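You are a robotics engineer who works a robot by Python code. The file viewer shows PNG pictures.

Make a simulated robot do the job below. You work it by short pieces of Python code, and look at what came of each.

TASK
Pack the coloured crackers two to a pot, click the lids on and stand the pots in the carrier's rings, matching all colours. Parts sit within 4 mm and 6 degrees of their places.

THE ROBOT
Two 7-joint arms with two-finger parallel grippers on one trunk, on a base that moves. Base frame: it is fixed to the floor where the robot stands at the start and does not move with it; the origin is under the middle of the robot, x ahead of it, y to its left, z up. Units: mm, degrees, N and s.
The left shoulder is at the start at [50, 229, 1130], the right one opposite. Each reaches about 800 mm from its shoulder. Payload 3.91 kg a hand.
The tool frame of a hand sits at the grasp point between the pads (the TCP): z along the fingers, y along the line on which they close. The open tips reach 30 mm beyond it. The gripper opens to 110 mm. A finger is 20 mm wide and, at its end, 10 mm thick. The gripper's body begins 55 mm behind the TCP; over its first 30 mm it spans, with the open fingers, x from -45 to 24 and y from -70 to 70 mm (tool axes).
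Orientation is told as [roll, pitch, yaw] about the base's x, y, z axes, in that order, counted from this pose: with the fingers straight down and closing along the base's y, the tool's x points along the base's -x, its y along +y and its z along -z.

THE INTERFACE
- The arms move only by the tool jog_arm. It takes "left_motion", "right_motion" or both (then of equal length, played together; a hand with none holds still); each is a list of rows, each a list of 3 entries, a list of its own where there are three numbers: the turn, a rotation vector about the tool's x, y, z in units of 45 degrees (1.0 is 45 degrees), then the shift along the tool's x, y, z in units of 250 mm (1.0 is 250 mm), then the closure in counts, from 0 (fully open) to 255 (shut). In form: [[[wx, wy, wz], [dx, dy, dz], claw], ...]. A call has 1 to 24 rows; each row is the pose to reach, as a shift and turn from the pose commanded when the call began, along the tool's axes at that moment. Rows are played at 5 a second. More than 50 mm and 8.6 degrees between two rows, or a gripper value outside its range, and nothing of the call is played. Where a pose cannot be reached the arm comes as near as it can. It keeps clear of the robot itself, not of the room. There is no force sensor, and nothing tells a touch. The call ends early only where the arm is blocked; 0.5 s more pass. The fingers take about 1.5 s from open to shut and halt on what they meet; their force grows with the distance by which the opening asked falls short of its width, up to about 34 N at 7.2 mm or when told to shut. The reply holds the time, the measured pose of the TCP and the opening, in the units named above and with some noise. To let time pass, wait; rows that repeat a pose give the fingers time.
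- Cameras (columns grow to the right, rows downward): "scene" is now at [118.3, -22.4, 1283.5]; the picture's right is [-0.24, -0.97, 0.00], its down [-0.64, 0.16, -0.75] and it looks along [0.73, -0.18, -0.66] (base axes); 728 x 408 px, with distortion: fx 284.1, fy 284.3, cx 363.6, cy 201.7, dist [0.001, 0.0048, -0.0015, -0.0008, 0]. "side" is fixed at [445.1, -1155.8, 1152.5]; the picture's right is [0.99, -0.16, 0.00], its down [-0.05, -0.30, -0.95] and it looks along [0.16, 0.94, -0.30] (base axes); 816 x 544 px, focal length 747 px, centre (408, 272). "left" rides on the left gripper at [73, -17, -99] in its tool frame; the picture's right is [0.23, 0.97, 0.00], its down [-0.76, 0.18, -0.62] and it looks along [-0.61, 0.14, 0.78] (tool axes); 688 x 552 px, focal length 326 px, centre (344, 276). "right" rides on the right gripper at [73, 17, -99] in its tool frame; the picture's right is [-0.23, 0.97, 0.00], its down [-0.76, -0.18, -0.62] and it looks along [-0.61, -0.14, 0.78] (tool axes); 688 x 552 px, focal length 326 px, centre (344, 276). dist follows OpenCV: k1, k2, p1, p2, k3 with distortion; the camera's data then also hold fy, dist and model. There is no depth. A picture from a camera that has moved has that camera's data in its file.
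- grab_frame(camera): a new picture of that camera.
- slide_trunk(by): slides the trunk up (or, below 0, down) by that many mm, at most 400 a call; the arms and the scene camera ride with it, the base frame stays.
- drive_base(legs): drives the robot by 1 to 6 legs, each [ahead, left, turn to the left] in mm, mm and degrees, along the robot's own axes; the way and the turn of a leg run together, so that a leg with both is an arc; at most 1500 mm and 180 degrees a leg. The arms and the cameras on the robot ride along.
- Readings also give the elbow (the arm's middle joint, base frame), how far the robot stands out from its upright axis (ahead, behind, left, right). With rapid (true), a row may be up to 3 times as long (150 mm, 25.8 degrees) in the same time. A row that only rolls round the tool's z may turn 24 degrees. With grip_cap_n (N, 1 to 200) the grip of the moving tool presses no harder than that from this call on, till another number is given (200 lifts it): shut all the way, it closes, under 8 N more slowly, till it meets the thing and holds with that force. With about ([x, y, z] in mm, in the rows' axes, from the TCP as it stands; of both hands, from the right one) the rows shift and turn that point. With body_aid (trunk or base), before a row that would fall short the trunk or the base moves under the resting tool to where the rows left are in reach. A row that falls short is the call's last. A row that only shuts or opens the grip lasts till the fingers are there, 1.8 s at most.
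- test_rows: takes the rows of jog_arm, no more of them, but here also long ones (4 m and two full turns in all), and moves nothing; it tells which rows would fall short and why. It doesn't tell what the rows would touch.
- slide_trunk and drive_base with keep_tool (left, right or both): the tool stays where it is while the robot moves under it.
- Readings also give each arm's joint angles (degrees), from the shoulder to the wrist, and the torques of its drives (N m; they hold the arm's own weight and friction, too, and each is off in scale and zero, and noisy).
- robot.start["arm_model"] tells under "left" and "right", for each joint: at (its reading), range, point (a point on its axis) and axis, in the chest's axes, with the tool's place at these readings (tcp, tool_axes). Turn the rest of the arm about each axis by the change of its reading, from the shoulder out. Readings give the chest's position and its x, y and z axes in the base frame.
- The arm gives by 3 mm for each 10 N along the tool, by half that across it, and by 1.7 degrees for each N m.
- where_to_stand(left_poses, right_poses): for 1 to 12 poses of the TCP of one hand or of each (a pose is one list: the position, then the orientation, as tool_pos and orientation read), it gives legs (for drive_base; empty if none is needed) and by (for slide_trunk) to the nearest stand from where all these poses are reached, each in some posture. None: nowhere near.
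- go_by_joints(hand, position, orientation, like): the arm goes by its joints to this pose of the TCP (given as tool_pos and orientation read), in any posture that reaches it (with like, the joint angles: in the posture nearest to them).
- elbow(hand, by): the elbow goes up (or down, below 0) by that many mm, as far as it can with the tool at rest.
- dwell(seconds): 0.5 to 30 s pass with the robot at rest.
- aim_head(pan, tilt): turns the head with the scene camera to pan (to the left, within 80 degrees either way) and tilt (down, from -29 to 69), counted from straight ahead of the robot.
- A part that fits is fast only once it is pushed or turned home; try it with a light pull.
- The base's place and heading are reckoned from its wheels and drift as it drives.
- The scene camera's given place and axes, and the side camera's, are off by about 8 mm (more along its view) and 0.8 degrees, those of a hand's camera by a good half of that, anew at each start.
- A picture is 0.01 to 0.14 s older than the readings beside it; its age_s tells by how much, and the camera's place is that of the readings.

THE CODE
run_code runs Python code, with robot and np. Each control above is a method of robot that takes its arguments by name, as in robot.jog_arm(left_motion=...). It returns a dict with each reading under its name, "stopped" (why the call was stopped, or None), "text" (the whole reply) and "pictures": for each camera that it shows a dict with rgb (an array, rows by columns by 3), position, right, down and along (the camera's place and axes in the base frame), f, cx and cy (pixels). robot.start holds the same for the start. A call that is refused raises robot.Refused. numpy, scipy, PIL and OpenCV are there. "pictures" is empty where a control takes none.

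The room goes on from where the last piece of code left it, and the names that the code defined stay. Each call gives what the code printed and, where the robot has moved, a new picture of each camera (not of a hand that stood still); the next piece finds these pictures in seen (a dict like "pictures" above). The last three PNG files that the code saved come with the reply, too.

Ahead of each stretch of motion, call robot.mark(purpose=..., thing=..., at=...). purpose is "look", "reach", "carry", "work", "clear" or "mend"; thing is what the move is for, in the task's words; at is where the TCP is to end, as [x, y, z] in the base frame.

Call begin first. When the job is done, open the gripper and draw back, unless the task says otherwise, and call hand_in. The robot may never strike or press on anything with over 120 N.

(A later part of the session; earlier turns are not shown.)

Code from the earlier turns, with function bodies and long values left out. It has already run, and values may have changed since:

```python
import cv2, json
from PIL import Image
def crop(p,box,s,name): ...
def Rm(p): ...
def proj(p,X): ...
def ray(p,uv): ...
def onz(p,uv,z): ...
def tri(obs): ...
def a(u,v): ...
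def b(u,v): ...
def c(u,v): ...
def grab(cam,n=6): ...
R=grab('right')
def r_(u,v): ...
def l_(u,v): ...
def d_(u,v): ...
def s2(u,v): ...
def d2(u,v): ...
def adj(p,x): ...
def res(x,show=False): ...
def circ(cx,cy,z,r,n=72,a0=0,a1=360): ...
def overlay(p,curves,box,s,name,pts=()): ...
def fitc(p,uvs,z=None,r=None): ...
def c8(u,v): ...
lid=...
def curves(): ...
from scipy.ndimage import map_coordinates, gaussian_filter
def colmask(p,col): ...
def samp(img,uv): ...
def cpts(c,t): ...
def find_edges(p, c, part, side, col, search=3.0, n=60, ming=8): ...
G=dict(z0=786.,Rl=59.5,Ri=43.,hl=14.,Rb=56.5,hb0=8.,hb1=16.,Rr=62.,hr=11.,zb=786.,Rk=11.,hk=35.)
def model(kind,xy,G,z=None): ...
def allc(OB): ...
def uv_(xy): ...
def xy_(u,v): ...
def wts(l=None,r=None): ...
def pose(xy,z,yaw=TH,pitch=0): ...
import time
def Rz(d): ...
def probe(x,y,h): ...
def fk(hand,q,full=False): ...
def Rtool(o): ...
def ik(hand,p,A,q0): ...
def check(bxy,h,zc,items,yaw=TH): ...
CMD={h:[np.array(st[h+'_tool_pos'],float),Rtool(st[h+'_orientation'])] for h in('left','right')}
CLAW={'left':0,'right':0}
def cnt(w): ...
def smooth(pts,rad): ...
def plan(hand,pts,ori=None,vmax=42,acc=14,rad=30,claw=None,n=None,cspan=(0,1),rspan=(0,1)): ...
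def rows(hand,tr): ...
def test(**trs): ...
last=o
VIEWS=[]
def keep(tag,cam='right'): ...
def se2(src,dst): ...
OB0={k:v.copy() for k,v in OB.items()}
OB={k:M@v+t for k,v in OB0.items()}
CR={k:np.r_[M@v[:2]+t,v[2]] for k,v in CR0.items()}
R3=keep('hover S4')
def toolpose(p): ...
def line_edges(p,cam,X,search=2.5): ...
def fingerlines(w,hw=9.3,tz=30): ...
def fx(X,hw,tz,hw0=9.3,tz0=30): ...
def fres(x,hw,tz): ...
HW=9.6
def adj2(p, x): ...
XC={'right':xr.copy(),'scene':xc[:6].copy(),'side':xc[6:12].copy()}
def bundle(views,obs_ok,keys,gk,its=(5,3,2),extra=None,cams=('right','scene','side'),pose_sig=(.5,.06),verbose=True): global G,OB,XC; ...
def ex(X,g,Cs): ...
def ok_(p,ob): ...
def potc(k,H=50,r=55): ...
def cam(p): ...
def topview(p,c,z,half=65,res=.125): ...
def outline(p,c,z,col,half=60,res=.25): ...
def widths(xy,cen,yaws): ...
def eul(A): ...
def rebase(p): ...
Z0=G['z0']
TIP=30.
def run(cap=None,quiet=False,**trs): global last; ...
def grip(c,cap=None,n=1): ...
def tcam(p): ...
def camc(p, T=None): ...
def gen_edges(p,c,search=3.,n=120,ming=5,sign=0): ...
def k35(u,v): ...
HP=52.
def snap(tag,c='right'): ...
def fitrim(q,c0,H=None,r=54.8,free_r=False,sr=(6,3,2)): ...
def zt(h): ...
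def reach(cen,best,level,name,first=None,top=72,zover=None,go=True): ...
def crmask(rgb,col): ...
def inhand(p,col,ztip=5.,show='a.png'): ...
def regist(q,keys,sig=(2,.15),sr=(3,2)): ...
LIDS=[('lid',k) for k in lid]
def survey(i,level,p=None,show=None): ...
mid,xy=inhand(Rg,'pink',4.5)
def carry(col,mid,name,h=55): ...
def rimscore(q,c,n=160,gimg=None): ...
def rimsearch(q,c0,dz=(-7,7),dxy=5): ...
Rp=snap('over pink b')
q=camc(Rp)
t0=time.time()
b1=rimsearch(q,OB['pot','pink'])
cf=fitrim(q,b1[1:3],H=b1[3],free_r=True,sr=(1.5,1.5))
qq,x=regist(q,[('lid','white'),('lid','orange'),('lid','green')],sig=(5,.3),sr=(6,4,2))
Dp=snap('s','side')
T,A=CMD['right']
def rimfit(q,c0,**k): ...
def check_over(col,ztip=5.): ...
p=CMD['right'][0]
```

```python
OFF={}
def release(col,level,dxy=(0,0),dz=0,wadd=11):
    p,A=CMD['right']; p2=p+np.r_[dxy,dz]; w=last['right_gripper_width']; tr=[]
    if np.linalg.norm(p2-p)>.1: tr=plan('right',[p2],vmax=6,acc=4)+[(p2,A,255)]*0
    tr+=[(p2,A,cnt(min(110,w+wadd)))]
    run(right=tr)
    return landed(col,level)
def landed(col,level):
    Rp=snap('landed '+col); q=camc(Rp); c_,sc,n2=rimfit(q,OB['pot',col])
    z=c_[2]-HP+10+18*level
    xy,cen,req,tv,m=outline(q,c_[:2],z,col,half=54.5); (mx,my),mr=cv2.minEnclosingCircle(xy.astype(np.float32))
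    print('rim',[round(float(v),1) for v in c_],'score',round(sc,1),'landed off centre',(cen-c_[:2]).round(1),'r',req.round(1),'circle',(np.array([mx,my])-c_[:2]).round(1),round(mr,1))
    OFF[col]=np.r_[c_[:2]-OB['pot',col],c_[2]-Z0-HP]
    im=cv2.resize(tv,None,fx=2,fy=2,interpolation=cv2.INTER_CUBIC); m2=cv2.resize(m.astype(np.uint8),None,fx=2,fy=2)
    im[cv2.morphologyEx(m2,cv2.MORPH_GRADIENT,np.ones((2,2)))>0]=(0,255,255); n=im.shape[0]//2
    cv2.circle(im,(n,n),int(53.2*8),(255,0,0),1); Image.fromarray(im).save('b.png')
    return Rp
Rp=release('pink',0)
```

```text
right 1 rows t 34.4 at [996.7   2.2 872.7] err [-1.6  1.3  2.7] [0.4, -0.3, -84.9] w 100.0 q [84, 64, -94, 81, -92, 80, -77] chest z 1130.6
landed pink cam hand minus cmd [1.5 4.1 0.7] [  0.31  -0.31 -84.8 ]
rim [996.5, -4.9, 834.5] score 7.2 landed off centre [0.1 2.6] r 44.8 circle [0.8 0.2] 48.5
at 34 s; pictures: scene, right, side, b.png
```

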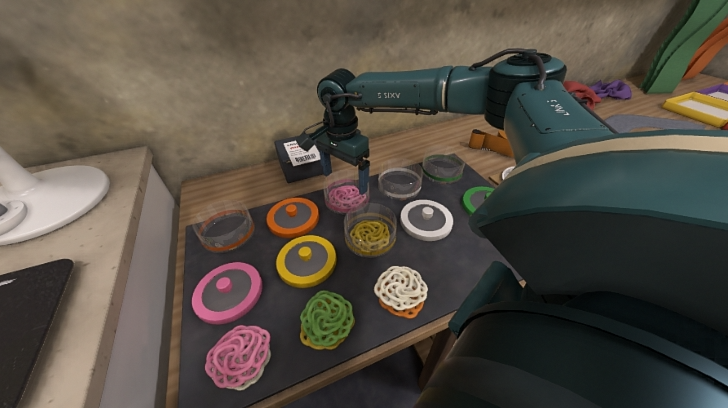

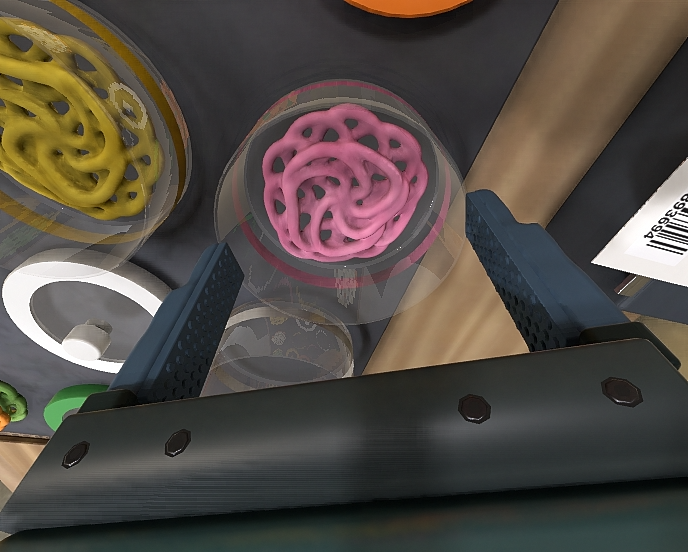

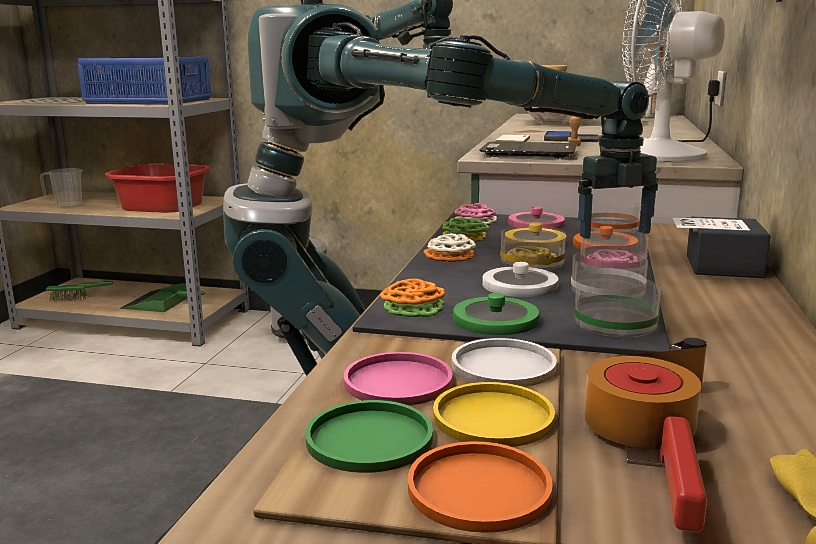

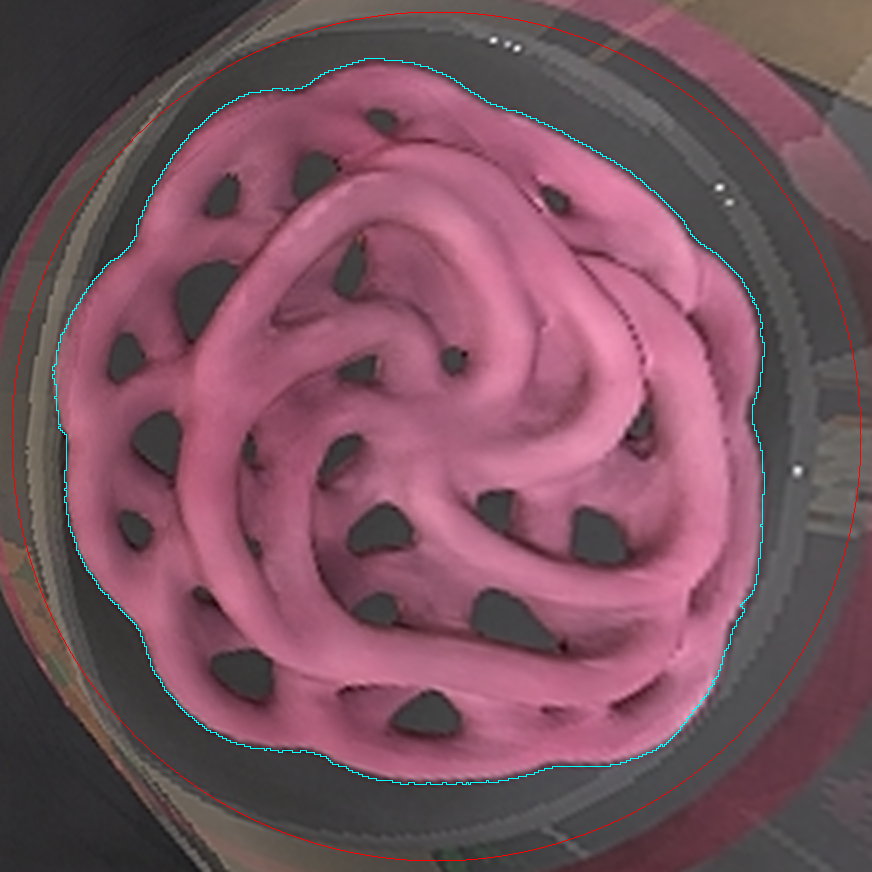

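```python
def potfit(q,c0,dz=(-6,6),dxy=5,ret=False):
    f=gaussian_filter(q['rgb'].astype(float),(.4,.4,0)); gi=f.mean(2); ch=f-gi[...,None]
    t=np.linspace(0,2*np.pi,90,endpoint=False); z0=Z0+HP
    specs=[(0,54.8,'rim'),(G['hb0']-HP,G['Rb'],'b'),(G['hb1']-HP,G['Rb'],'b')]
    X0=[cpts((c0[0],c0[1],z0+h,r),t) for h,r,_ in specs]; NR=[]
    for X,(h,r,k) in zip(X0,specs):
        uv=proj(q,X); tg=proj(q,cpts((c0[0],c0[1],z0+h,r),t+.01))-uv; tg/=np.linalg.norm(tg,axis=1)[:,None]; nr=np.stack([tg[:,1],-tg[:,0]],1)
        nr*=np.sign(((proj(q,cpts((c0[0],c0[1],z0+h,r-1),t))-uv)*nr).sum(1))[:,None]; NR.append(nr)
    def score(Ds):
        tot=0
        for X,nr,(h,r,k) in zip(X0,NR,specs):
            uv=proj(q,(X[None]+Ds[:,None]).reshape(-1,3)).reshape(len(Ds),-1,2)
            if k=='rim': tot=tot+np.clip(samp(gi,uv+.9*nr)-samp(gi,uv-.9*nr),-6,14).mean(1)
            else: tot=tot+.7*np.clip(np.linalg.norm(samp(f,uv+.9*nr)-samp(f,uv-.9*nr),axis=2),0,25).mean(1)
        return tot
    Ds=np.stack(np.meshgrid(np.arange(-dxy,dxy+.1,.5),np.arange(-dxy,dxy+.1,.5),np.arange(dz[0],dz[1]+.1,.75),indexing='ij'),-1).reshape(-1,3)
    s=score(Ds); d=Ds[s.argmax()]
    far=np.linalg.norm(Ds-d,axis=1)>2; second=s[far].max()
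    g=np.arange(-.8,.81,.1); Ds=d+np.stack(np.meshgrid(g,g,g,indexing='ij'),-1).reshape(-1,3); s=score(Ds)
    w=np.clip(s-s.max()+.25,0,None); d=(Ds*w[:,None]).sum(0)/w.sum()
    return np.r_[c0[:2],z0]+d,round(s.max(),1),round(second,1)
def rimfit(q,c0,**k): return potfit(q,c0,**k)
for p in VIEWS[-4:]:
    t0=time.time(); c_,s1,s2_=potfit(camc(p),OB['pot','pink']); print(p['tag'],[round(float(v),1) for v in c_],s1,s2_,round(time.time()-t0,1))
Rp=landed('pink',0)
q=camc(Rp); print('yellow pot seen from here',potfit(q,OB['pot','yellow']+OFF['pink'][:2]),OFF)
q,x=regist(cam(snap('sc','scene')),LIDS)
for k in lid: print(k,OB['pot',k].round(1),potfit(q,OB['pot',k],dz=(0,0)))
```

```text
over pink [996.6, -1.8, 836.9] 30.9 25.8 2.5
over pink b [996.6, -1.8, 836.9] 30.9 25.9 2.1
over pink [996.7, -2.3, 836.5] 29.4 25.2 2.2
landed pink [996.5, -2.3, 836.4] 36.3 28.2 2.0
landed pink cam hand minus cmd [1.5 4.1 0.7] [  0.31  -0.31 -84.8 ]
rim [996.5, -2.3, 836.4] score 37.2 landed off centre [0.2 0.9] r 44.3 circle [ 0.9 -1.6] 47.9
yellow pot seen from here (array([870.50121156,  48.21909317, 835.46631036]), np.float64(25.9), np.float64(24.2)) {'pink': array([ 0.        , -2.75215546, -2.24501385])}
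green [ 886.4 -256.6] (array([ 887.21792992, -256.01804512,  838.92337725]), np.float64(30.9), np.float64(30.6))
white [ 932.4 -127.1] (array([ 931.56223999, -125.41855098,  838.81409446]), np.float64(38.2), np.float64(37.7))
yellow [871.5  49.8] (array([870.85053097,  51.48932561, 839.14371379]), np.float64(37.7), np.float64(35.7))
orange [1106.9  256.6] (array([1107.33223478,  256.98777483,  838.80330532]), np.float64(35.5), np.float64(34.9))
pink [9.965e+02 5.000e-01] (array([ 9.98121176e+02, -1.29929637e-01,  8.38712065e+02]), np.float64(32.9), np.float64(32.2))
at 34 s; pictures: b.png
```

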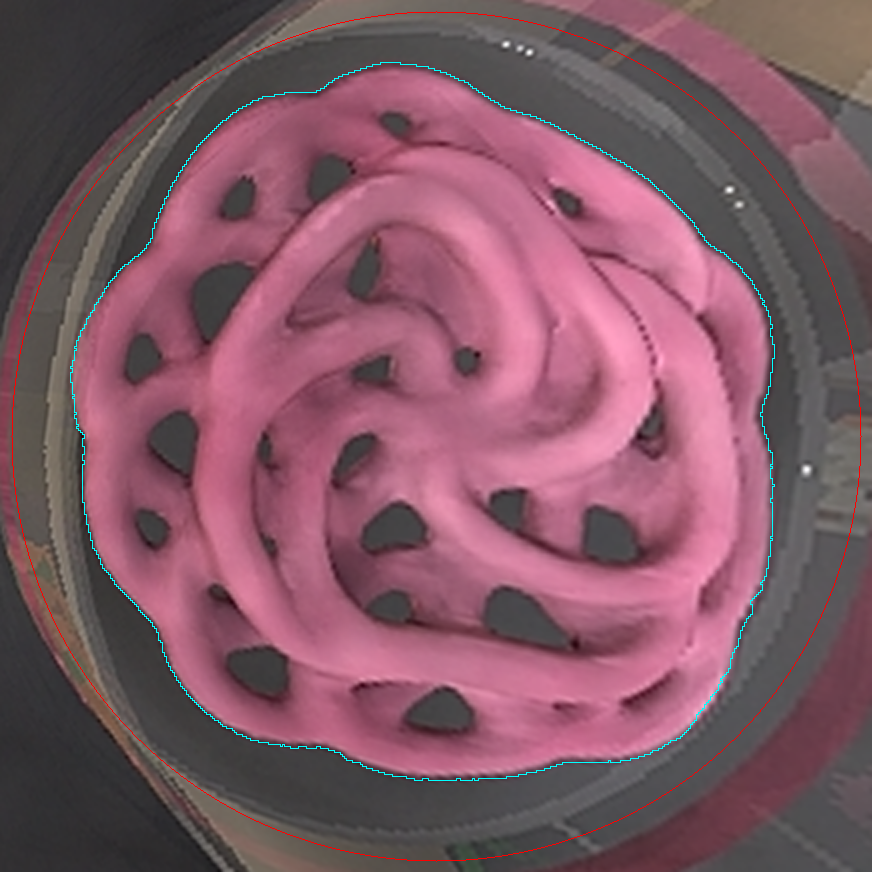

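```python
OB['pot','yellow']=np.array([871.0,50.6])
def carry(col,mid,name,h=61):
    off=OFF.get(col,np.zeros(3)); p=CMD['right'][0]; tgt=np.r_[OB['pot',col]-mid,zt(h)]+off
    tr=plan('right',[np.r_[p[:2],zt(80)],np.r_[tgt[:2],zt(78)],tgt],rad=[30,25],vmax=44,acc=10)
    tt=test(right=tr)['text']
    if not tt.startswith('every'): print(tt); return None
    robot.mark(purpose='carry',thing=name,at=(tgt-[0,0,h-55]).tolist())
    run(right=tr)
    return check_over(col)
cen,best=survey(2,1)
reach(cen,best,1,'white cracker')
Rg=snap('white gripped'); mid,xy=inhand(Rg,'white',5.5)
```

```text
stack 2 white centre [741.4 111.9] r 43.8 yaw,width [-85.   88.3  88.3  -1.8]
right hand would fall short: row 10 (row 10: joint 4 at its end (1 is at the shoulder); short by 18.0 mm and 0.0 degrees; another posture of the arm reaches the last pose; with body_aid the robot looks for a place from which the rows are in reach)
white gripped cam hand minus cmd [1.5 4.1 0.7] [  0.31  -0.31 -84.8 ]
in hand: centroid [ 31.6 -29.3] r 9.6 circle 31.9 -30.2 17.0 max r from mid 17.7
at 34 s; pictures: scene, side, a.png
```

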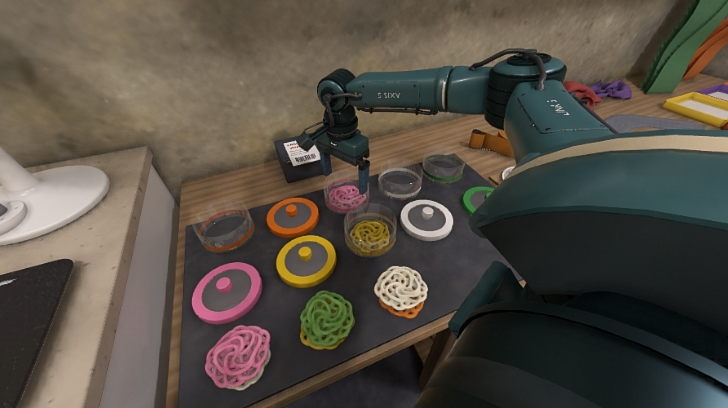

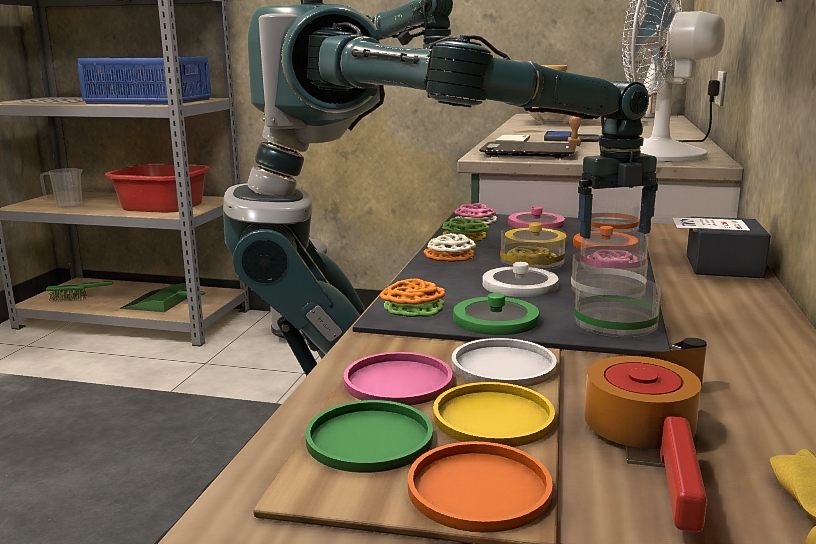

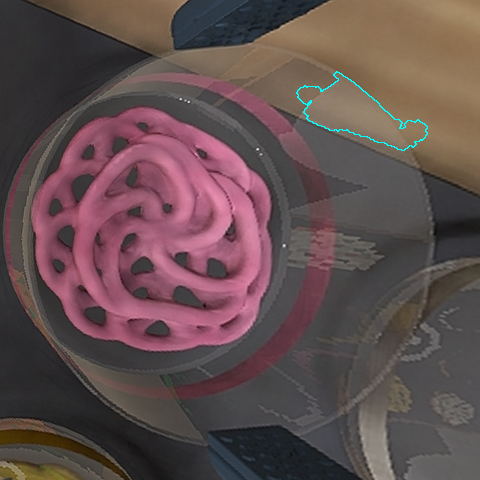

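```python
chest=np.array(last['chest position']); hd=last['robot x, y, heading'][2]
for up in (0,60,80,100):
    out=[]
    for n,xy,z in [('S3',CR[2,1],zt(62)),('S3',CR[2,1],zt(40)),('green',OB['pot','green'],zt(54)),('orange',OB['pot','orange'],zt(54)),('olid',OB['lid','orange'],zt(14))]:
        p=Rz(-hd)@(np.r_[xy[:2],z]-chest-[0,0,up]); q,e,mg=ik('right',p,Rtool([0,0,-75]),np.array([90,60,-90,100,-90,80,-90.])); out.append((n,int(round(q[3])),round(e,1)))
    print(up,out)
def tpose(xy,z,yaw): return test(right=[(np.r_[xy[:2],z],Rtool([0,0,yaw]),CLAW['right'])])['text']
for up in (60,80,100):
    print(up,'S3',tpose(CR[2,1],zt(64)-up,-85)[:150])
    print(up,'green',tpose(OB['pot','green'],zt(50)-up,-80)[:150])
    print(up,'orange',tpose(OB['pot','orange'],zt(50)-up,-60)[:150])
```

```text
0 [('S3', 144, np.float64(7.8)), ('S3', 144, np.float64(1.6)), ('green', 51, np.float64(0.0)), ('orange', 53, np.float64(0.0)), ('olid', 76, np.float64(0.0))]
60 [('S3', 141, np.float64(0.0)), ('S3', 139, np.float64(0.0)), ('green', 46, np.float64(0.0)), ('orange', 47, np.float64(0.0)), ('olid', 70, np.float64(0.0))]
80 [('S3', 139, np.float64(0.0)), ('S3', 136, np.float64(0.0)), ('green', 43, np.float64(0.0)), ('orange', 45, np.float64(0.0)), ('olid', 67, np.float64(0.0))]
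100 [('S3', 136, np.float64(0.0)), ('S3', 133, np.float64(0.0)), ('green', 39, np.float64(0.0)), ('orange', 41, np.float64(0.0)), ('olid', 65, np.float64(0.0))]
60 S3 every row is in reach
60 green every row is in reach
60 orange every row is in reach
80 S3 every row is in reach
80 green every row is in reach
80 orange every row is in reach
100 S3 every row is in reach
100 green every row is in reach
100 orange every row is in reach
at 34 s; pictures: scene, side
```

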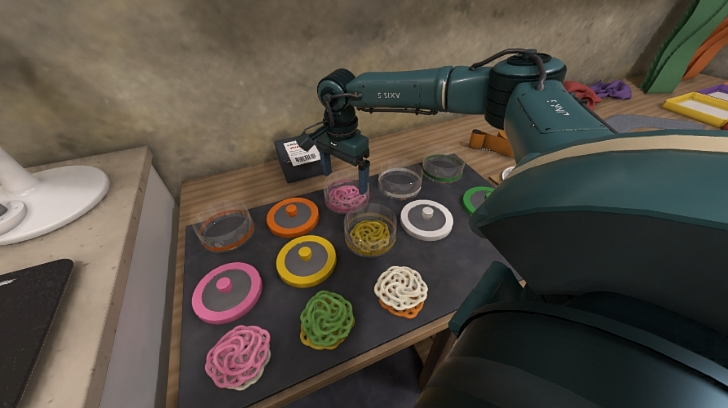

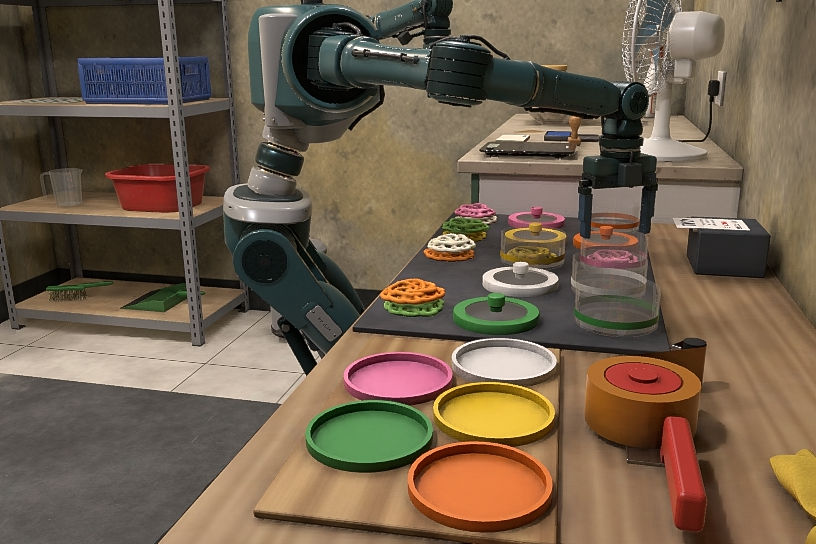

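```python
before=np.array(last['right_tool_pos'])
robot.mark(purpose='clear',thing='pink cracker in its pot',at=(CMD['right'][0]+[0,0,80]).tolist())
o=robot.slide_trunk(by=80); last=o
print(np.array(o['right_tool_pos'])-before,o['right_orientation'],o['chest position'],o['chest axes'],o['right_joint angles'],o['stopped'])
for h in CMD: CMD[h][0]=CMD[h][0]+[0,0,80]
Rp=snap('raised'); q=camc(Rp)
qq,x=regist(q,LIDS,sig=(5,.3),sr=(6,4,2)); print('true minus cmd',(qq['position']-q['position']).round(1),x[3:].round(2))
overlay(qq,[circ(*cc) for k in lid for cc,_,_ in model('lid',OB['lid',k],G)],(0,0,600,420),2.4,'a.png')
```

```text
[ 0.1  0.1 79. ] [0.4, -0.3, -84.8] [497.4, 422.6, 1212.1] [[0.9999, 0.0124, -0.0002], [-0.0124, 0.9999, 0.0001], [0.0002, -0.0001, 1.0]] [83.0, 63.3, -92.9, 80.8, -92.1, 80.3, -76.7] None
raised cam hand minus cmd [1.5 2.1 0.1] [  0.33  -0.43 -84.82]
true minus cmd [0.9 2.5 1.5] [-0.1   0.06  0.01]
at 36 s; pictures: scene, right, left, side, a.png
```

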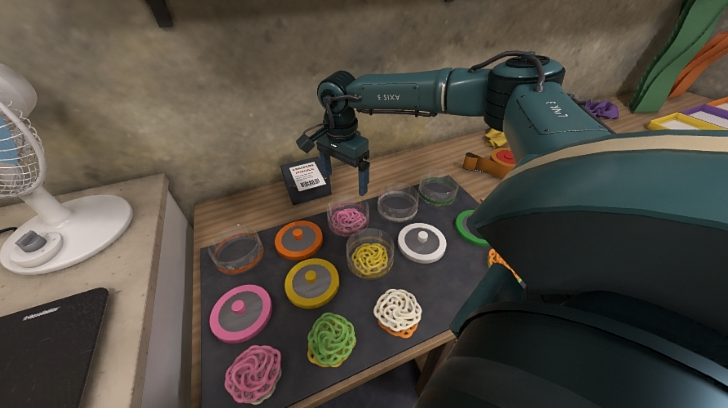

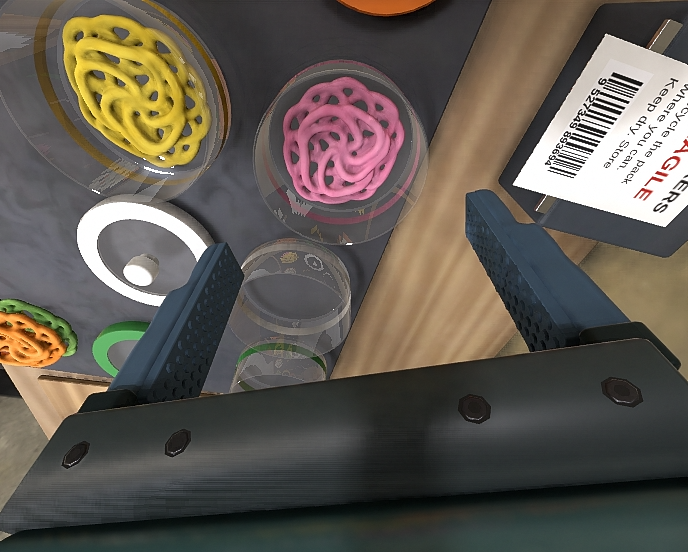

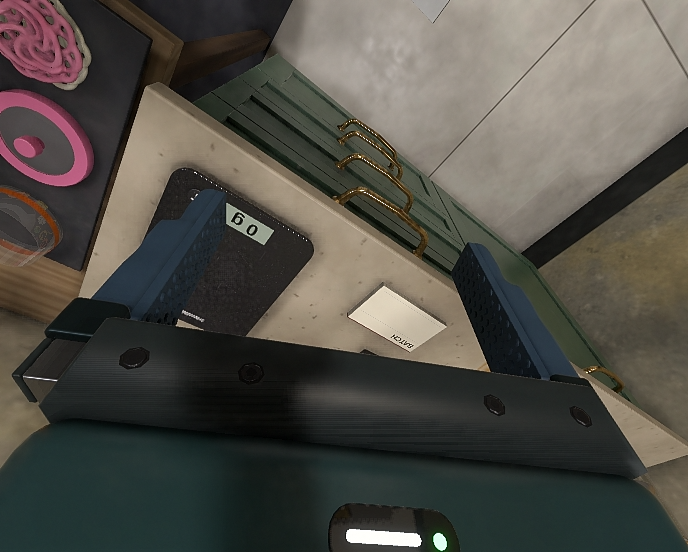

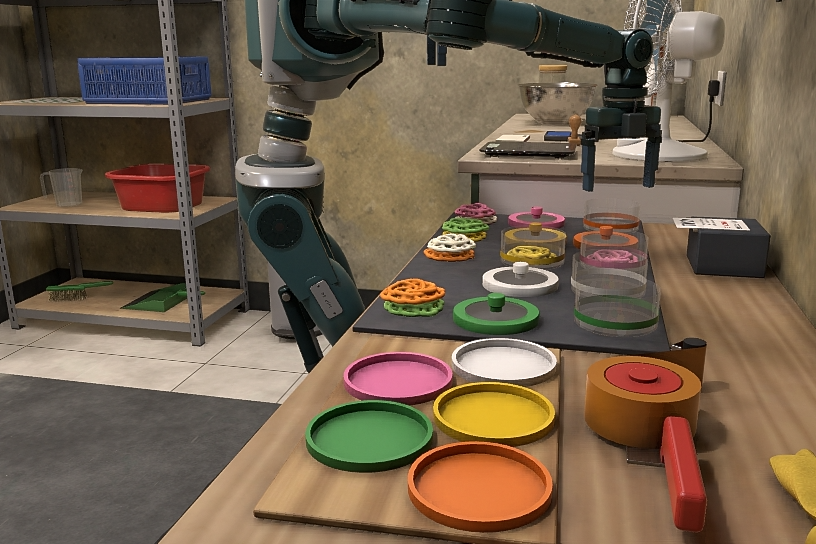

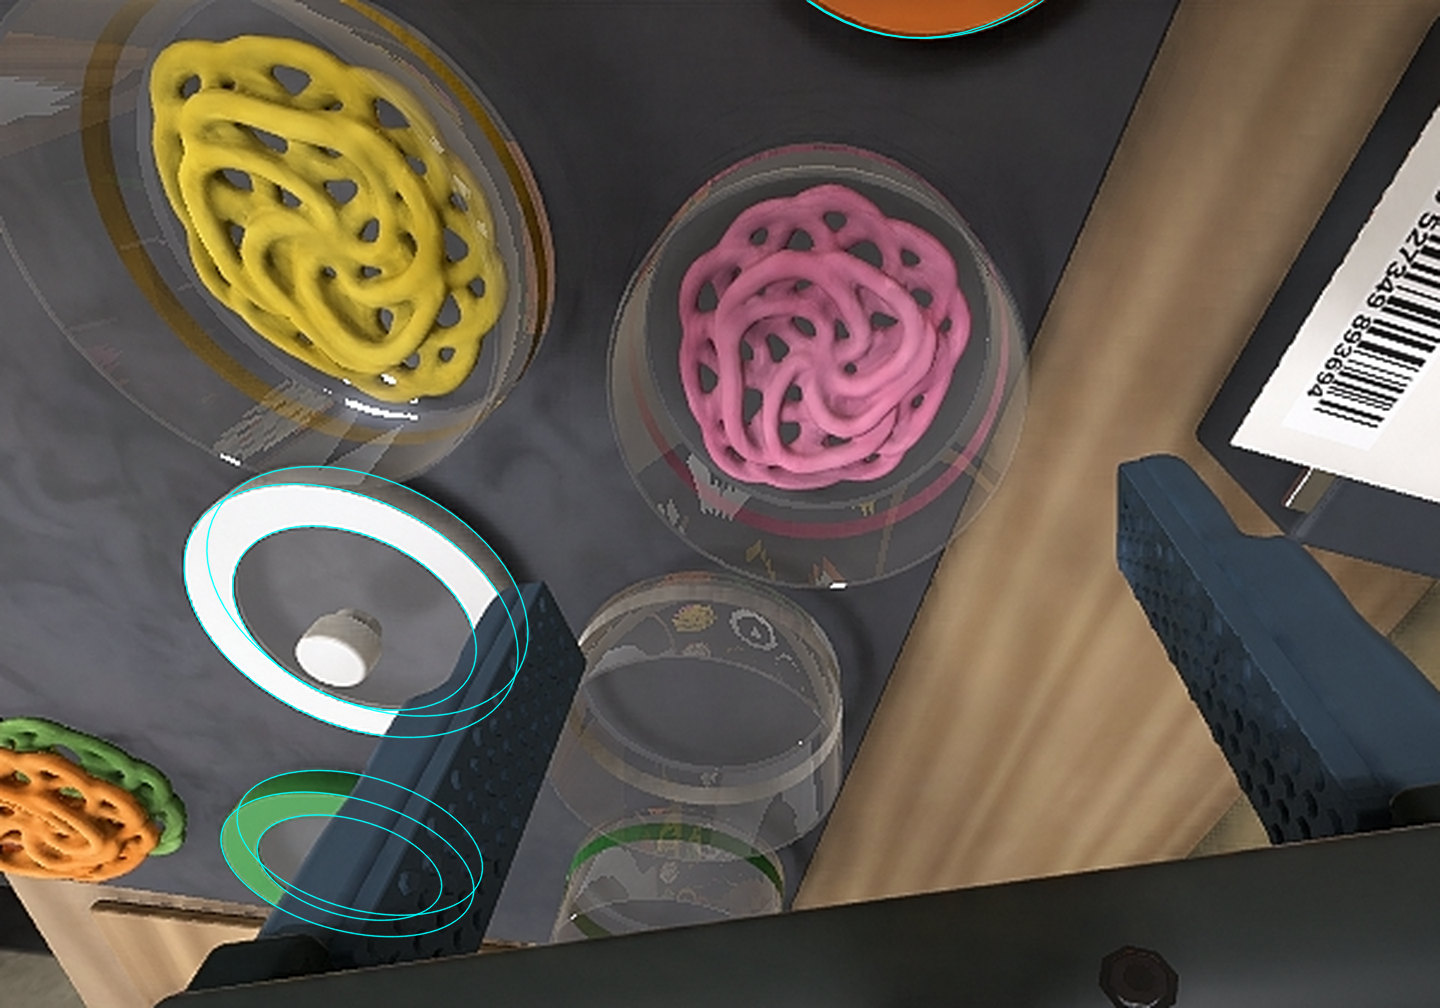

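```python
c_,s1,s2_=potfit(qq,OB['pot','yellow'],dz=(-1.5,1.5)); xy,cy_,req,_,_=outline(qq,c_[:2],Z0+10,'yellow',half=53); print('yellow pot',c_.round(1),s1,s2_,'cracker off',(cy_-c_[:2]).round(1),req)
def reach(cen,best,level,name,top=70,zover=62,lift=True):
    yaw,_,wd,off=best; ey=np.array([-np.sin(np.radians(yaw)),np.cos(np.radians(yaw))])
    tgt=np.r_[cen+off*ey,zt(19 if level else 1.5)]; p=CMD['right'][0]
    pts=([np.r_[p[:2],zt(top)]] if lift else [])+[np.r_[tgt[:2],zt(zover)],tgt]
    rad=([12] if lift else [])+[22 if level else 30]
    tr=plan('right',pts,ori=[0,0,yaw],rad=rad,vmax=44,acc=10,claw=cnt(min(110,wd+15)),cspan=(.02,.4),rspan=(.1,.8))
    tr+=[(tr[-1][0],tr[-1][1],255)]
    tt=test(right=tr)['text']
    if not tt.startswith('every'): raise RuntimeError(tt)
    robot.mark(purpose='reach',thing=name,at=tgt.tolist())
    return run(cap=4,right=tr)
reach(cen,best,1,'white cracker',lift=False)
Rg=snap('white gripped'); mid,xy=inhand(Rg,'white',5.5)
```

```text
yellow pot [871.8  51.5 839.1] 33.7 30.4 cracker off [-1.6  0.8] 43.66140308807024
right 12 rows t 40.4 at [738.9 111.  837.1] err [-0.7 -0.7  1.5] [0.4, -0.2, -84.8] w 87.0 q [59, 83, -105, 134, -128, 62, -33] chest z 1212.1
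white gripped cam hand minus cmd [ 1.2  1.6 -0.2] [ 3.300e-01 -6.000e-02 -8.483e+01]
in hand: centroid [ 0.6 -0.4] r 42.5 circle -0.5 2.4 47.2 max r from mid 48.2
at 40 s; pictures: scene, right, side, a.png
```

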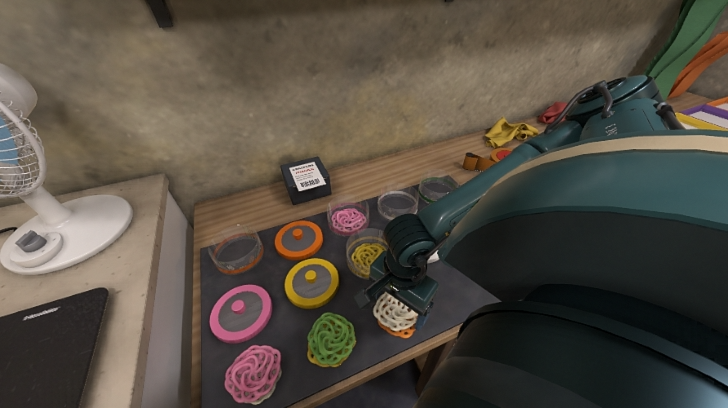

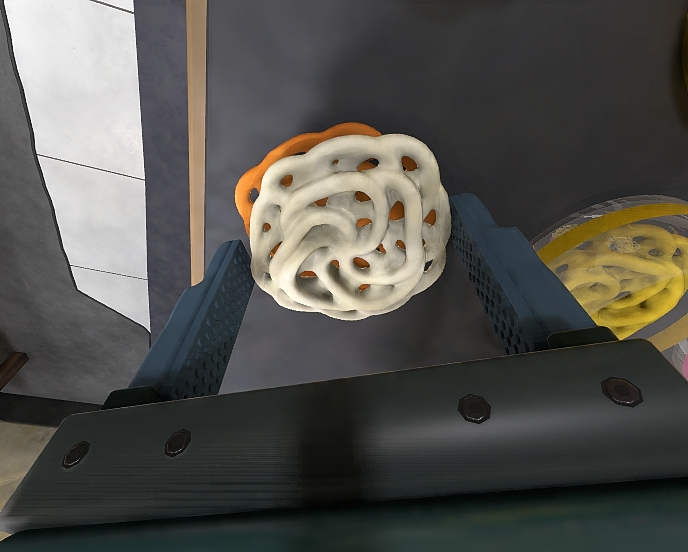

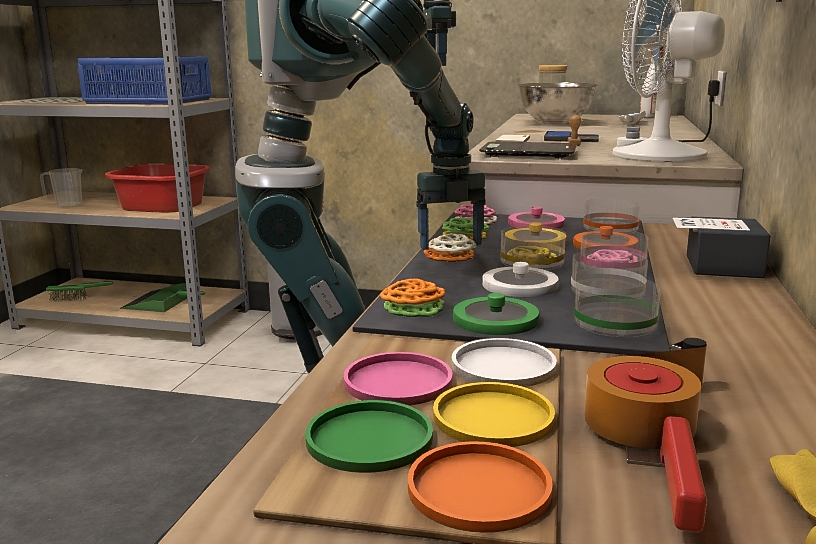

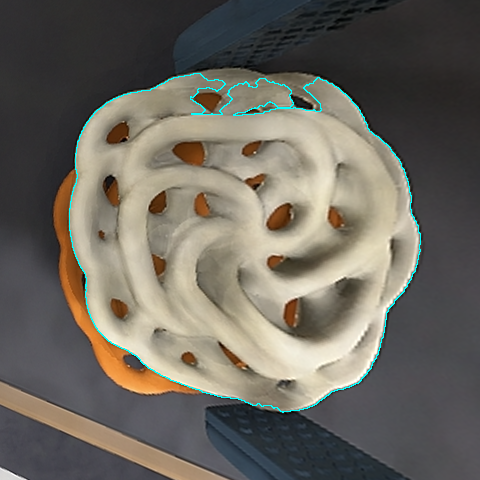

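```python
_crm=crmask
def crmask(rgb,col):
    if col!='white': return _crm(rgb,col)
    h=cv2.cvtColor(rgb,cv2.COLOR_RGB2HSV).astype(float); f=rgb.astype(float)
    return (h[...,1]<100)&((h[...,2]>140)|((h[...,2]>70)&(f[...,0]-f[...,2]>7)&(f[...,1]-f[...,2]>4)))
mid,xy=inhand(Rg,'white',4.5,'c.png')
OFF['pink']=np.array([-.3,-2.6,-1.8]); OFF['white']=np.array([-.5,-1.5,-1.5])
def carry(col,mid,name,h=61):
    off=OFF.get(col,np.array([-.5,-1.5,-1.])); p=CMD['right'][0]; tgt=np.r_[OB['pot',col]-mid,zt(h)]+off
    tr=plan('right',[np.r_[p[:2],zt(77)],np.r_[tgt[:2],zt(77)],tgt],rad=[28,22],vmax=44,acc=10)
    tt=test(right=tr)['text']
    if not tt.startswith('every'): raise RuntimeError(tt)
    robot.mark(purpose='carry',thing=name,at=(tgt-[0,0,h-55]).tolist())
    run(right=tr)
err=carry('white',mid,'white cracker'); err,gap=check_over('white',4.5)
```

```text
in hand: centroid [ 1.6 -1.3] r 43.7 circle -0.3 1.4 47.7 max r from mid 48.4
right 12 rows t 43.2 at [ 930.4 -127.5  877.5] err [-0.3  0.4  1.4] [0.4, -0.2, -84.8] w 87.0 q [72, 74, -95, 72, -88, 68, -97] chest z 1212.6
over white cam hand minus cmd [1.2 2.5 0.9] [  0.32  -0.19 -84.83]
in hand: centroid [ 3.4 -1.9] r 45.8 circle 1.5 -2.1 54.5 max r from mid 55.2
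rim [931.3, -129.4, 837.4] score 28.6 27.4 cracker minus pot [ 2.3 -0.4] tips over rim 8.7
at 43 s; pictures: scene, right, side, c.png, a.png
```

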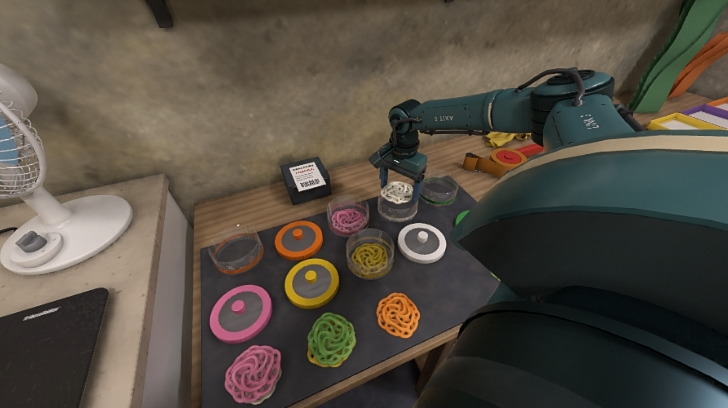

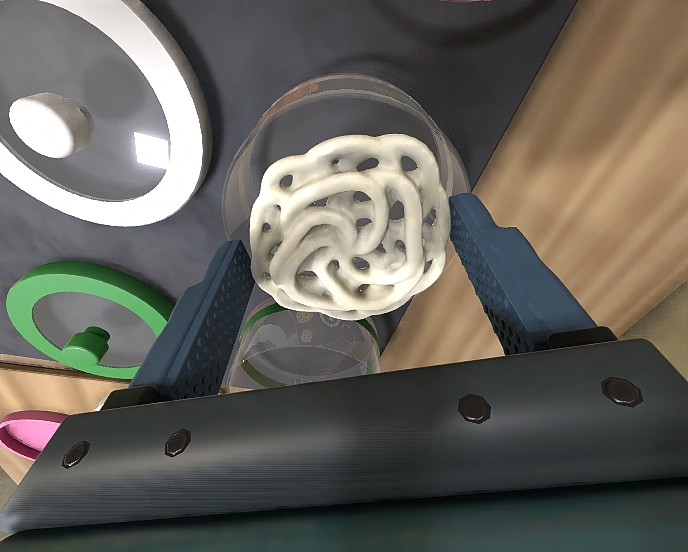

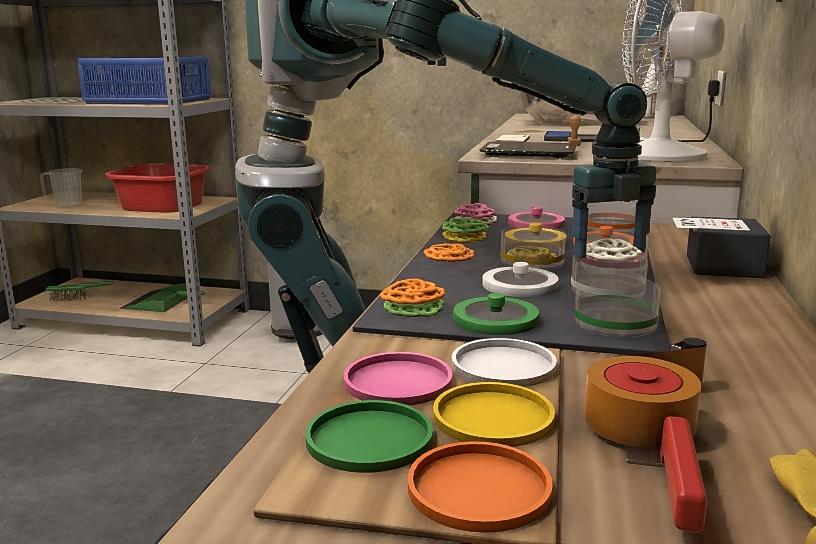

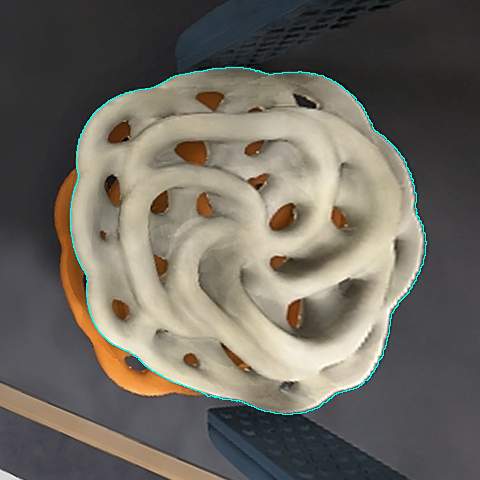

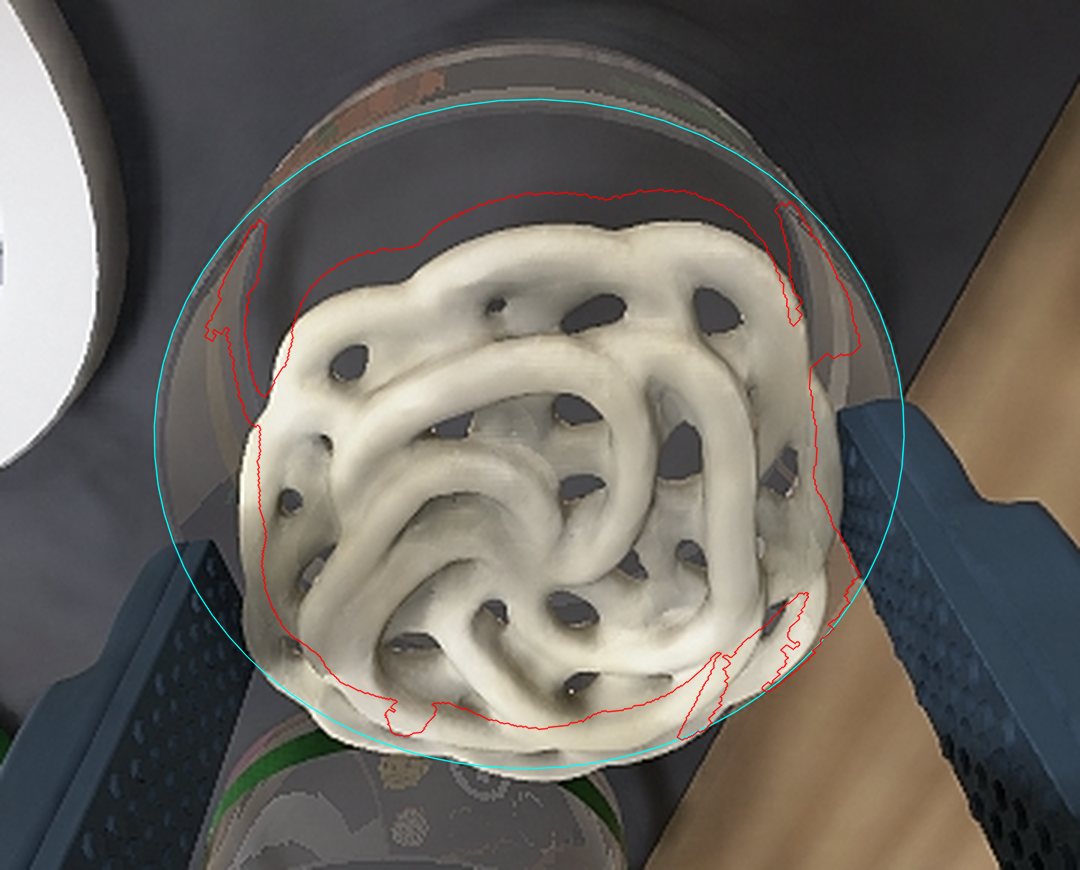

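```python
def check_over(col,mid,xy,ztip=4.5):
    Rp=snap('over '+col); q=camc(Rp)
    c_,sc,n2=potfit(q,OB['pot',col]); p=CMD['right'][0]
    err=p[:2]+mid-c_[:2]; gap=p[2]-TIP-c_[2]
    print('rim',[round(float(v),1) for v in c_],'score',sc,n2,'cracker minus pot',err.round(1),'tips over rim',gap.round(1))
    overlay(q,[circ(*c_,54.8),(np.c_[xy+p[:2],np.full(len(xy),p[2]-TIP+ztip)],(255,0,0))],(170,60,530,350),2.6,'a.png')
    return err,gap
err=CMD['right'][0][:2]+mid-[931.3,-129.4]; print(err)
Rp=release('white',0,-err,-(gap-3))
```

```text
[0.60877663 0.82762514]
right 3 rows t 44.1 at [ 929.6 -128.3  872.8] err [-0.5  0.4  2.4] [0.4, -0.2, -84.8] w 97.9 q [72, 74, -95, 71, -87, 67, -98] chest z 1212.6
landed white cam hand minus cmd [1.  1.7 0.8] [  0.28  -0.09 -84.8 ]
rim [931.8, -129.1, 837.1] score 39.9 landed off centre [-0.8 -2. ] r 44.0 circle [-2.7  0.5] 47.8
at 44 s; pictures: scene, right, side, b.png
```

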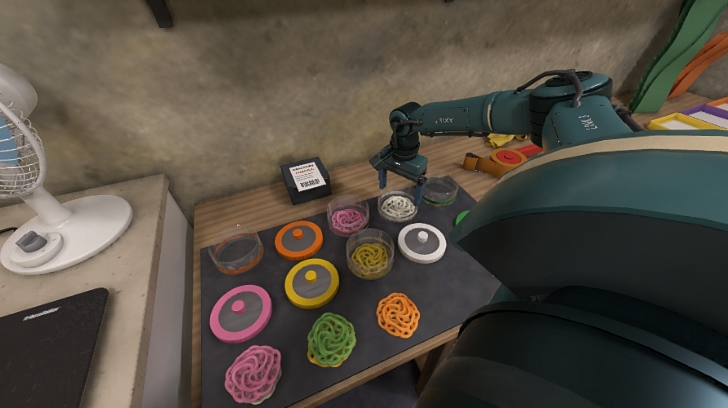

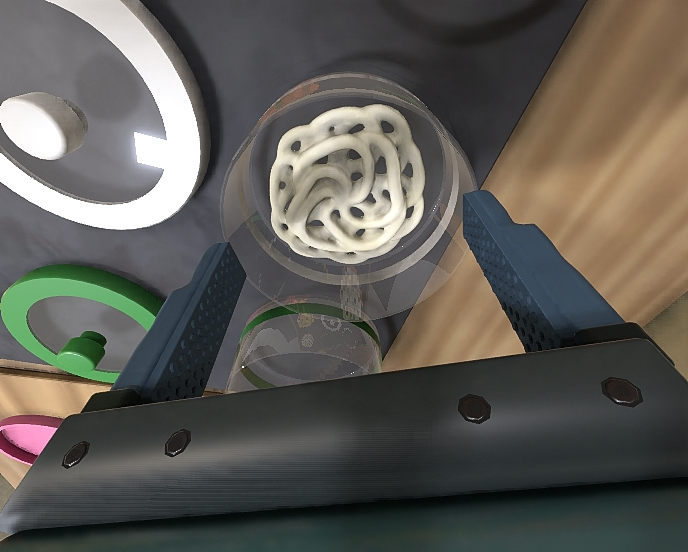

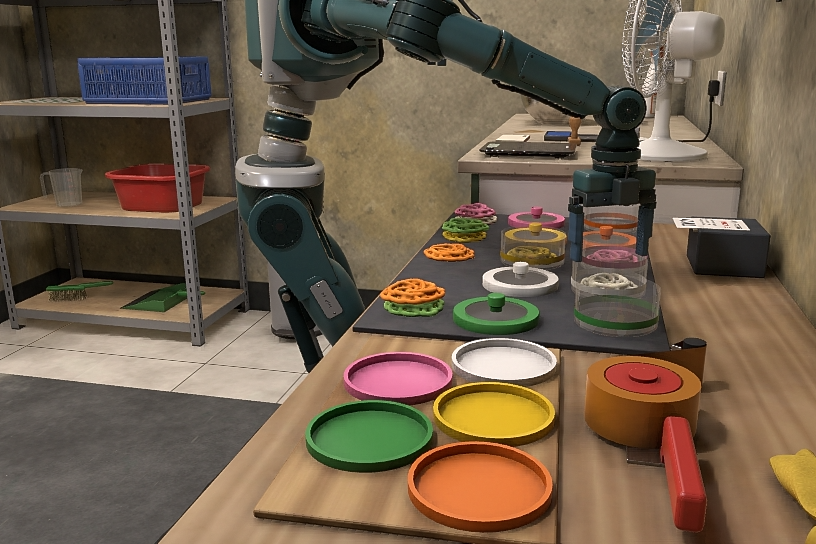

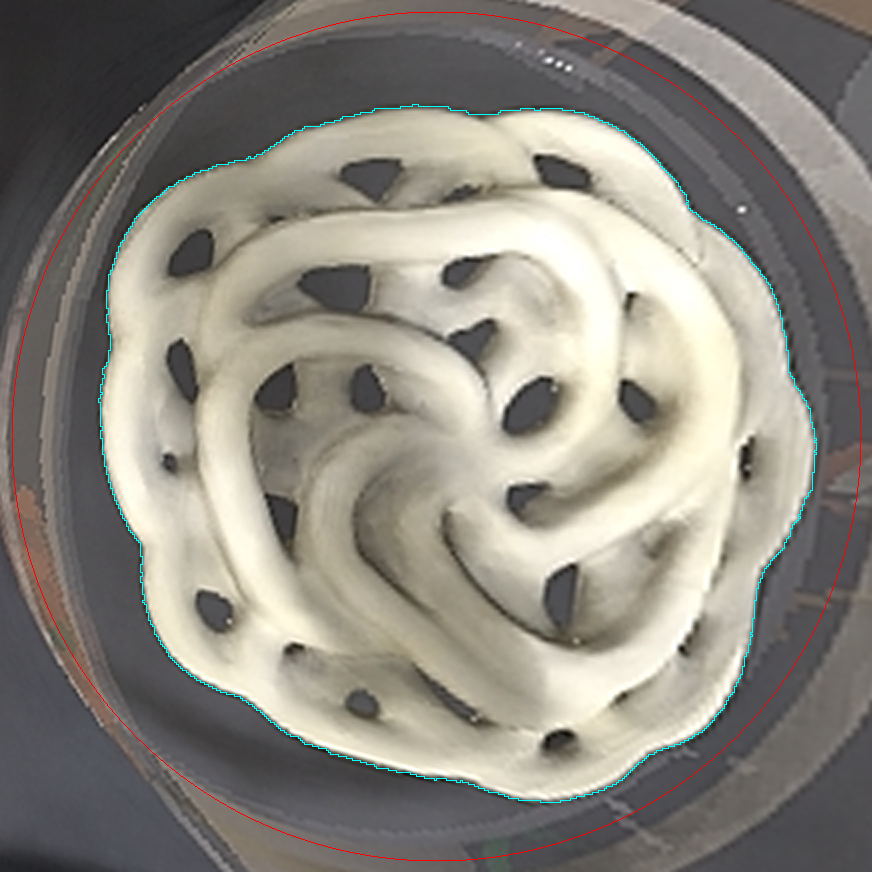

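```python
Rold=dict(R); Rold['cam']='right'; q=adj(Rold,XC['right']); q['position']=q['position']+np.r_[OB['lid','green']-OB0['lid','green'],0]+[0,0,0]
qR,x=regist(q,[('lid','green'),('lid','white')],sig=(6,.4),sr=(6,4,2)); print(x.round(2))
xy,cen,req,tv,m=outline(qR,CR[4,1][:2],Z0+24.5,'orange'); W=widths(xy,cen,range(-100,-64,5)); best=min(W,key=lambda w:w[2]+.08*abs(w[0]+80))
print(cen.round(1),req.round(1),np.round(best,1),CR[4,1])
xy3,cen3,req3,tv3,m3=outline(camc(dict(R3,cmd=toolpose(R3)[0])),CR[4,1][:2],Z0+24.5,'orange')
for T_ in (tv,tv3): 
    T_[cv2.morphologyEx(m.astype(np.uint8),cv2.MORPH_GRADIENT,np.ones((2,2)))>0]=(0,255,255)
Image.fromarray(np.hstack([tv,tv3])).save('c.png')
```

```text
[-1.09  1.81 -0.07  0.14  0.09  0.07]
[ 627.3 -145.2] 44.1 [-65.   93.5  94.1  -1.2] [ 625.81977126 -146.41787429  812.5       ]
at 44 s; pictures: c.png
```

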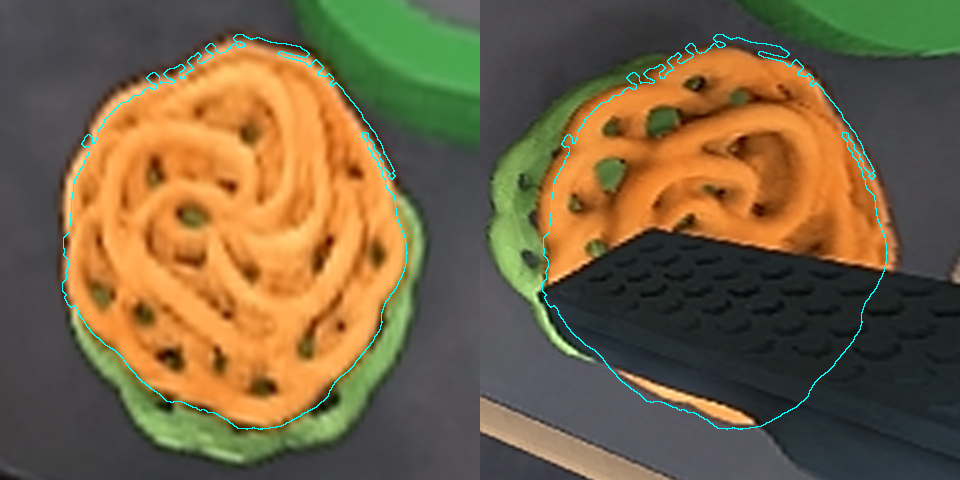

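```python
W=widths(xy,cen,range(-60,-34,5)); print(np.round(W,1)); best=[w for w in W if w[0]==-45][0]
reach(cen+[-1,0],(best[0],best[1],best[2]+2,best[3]),1,'orange cracker')
Rg=snap('orange gripped'); mid,xy=inhand(Rg,'orange',4.5,'c.png')
```

```text
[[-60.   92.7  92.7  -0.8]
 [-55.   91.9  91.9  -0.7]
 [-50.   90.2  90.3  -0.6]
 [-45.   87.7  88.6   0. ]
 [-40.   88.   88.    0.5]
 [-35.   88.1  88.1   0.8]]
right 13 rows t 48.4 at [ 626.8 -145.9  836.6] err [ 0.5 -0.7  1. ] [0.0, -0.4, -44.9] w 88.1 q [70, 118, -119, 108, -96, 43, -145] chest z 1211.7
orange gripped cam hand minus cmd [ 0.2  1.1 -0.1] [-2.000e-02 -5.200e-01 -4.503e+01]
in hand: centroid [ 1.4 -2.5] r 44.0 circle 1.2 -5.8 47.6 max r from mid 48.2
at 48 s; pictures: scene, right, side, c.png
```

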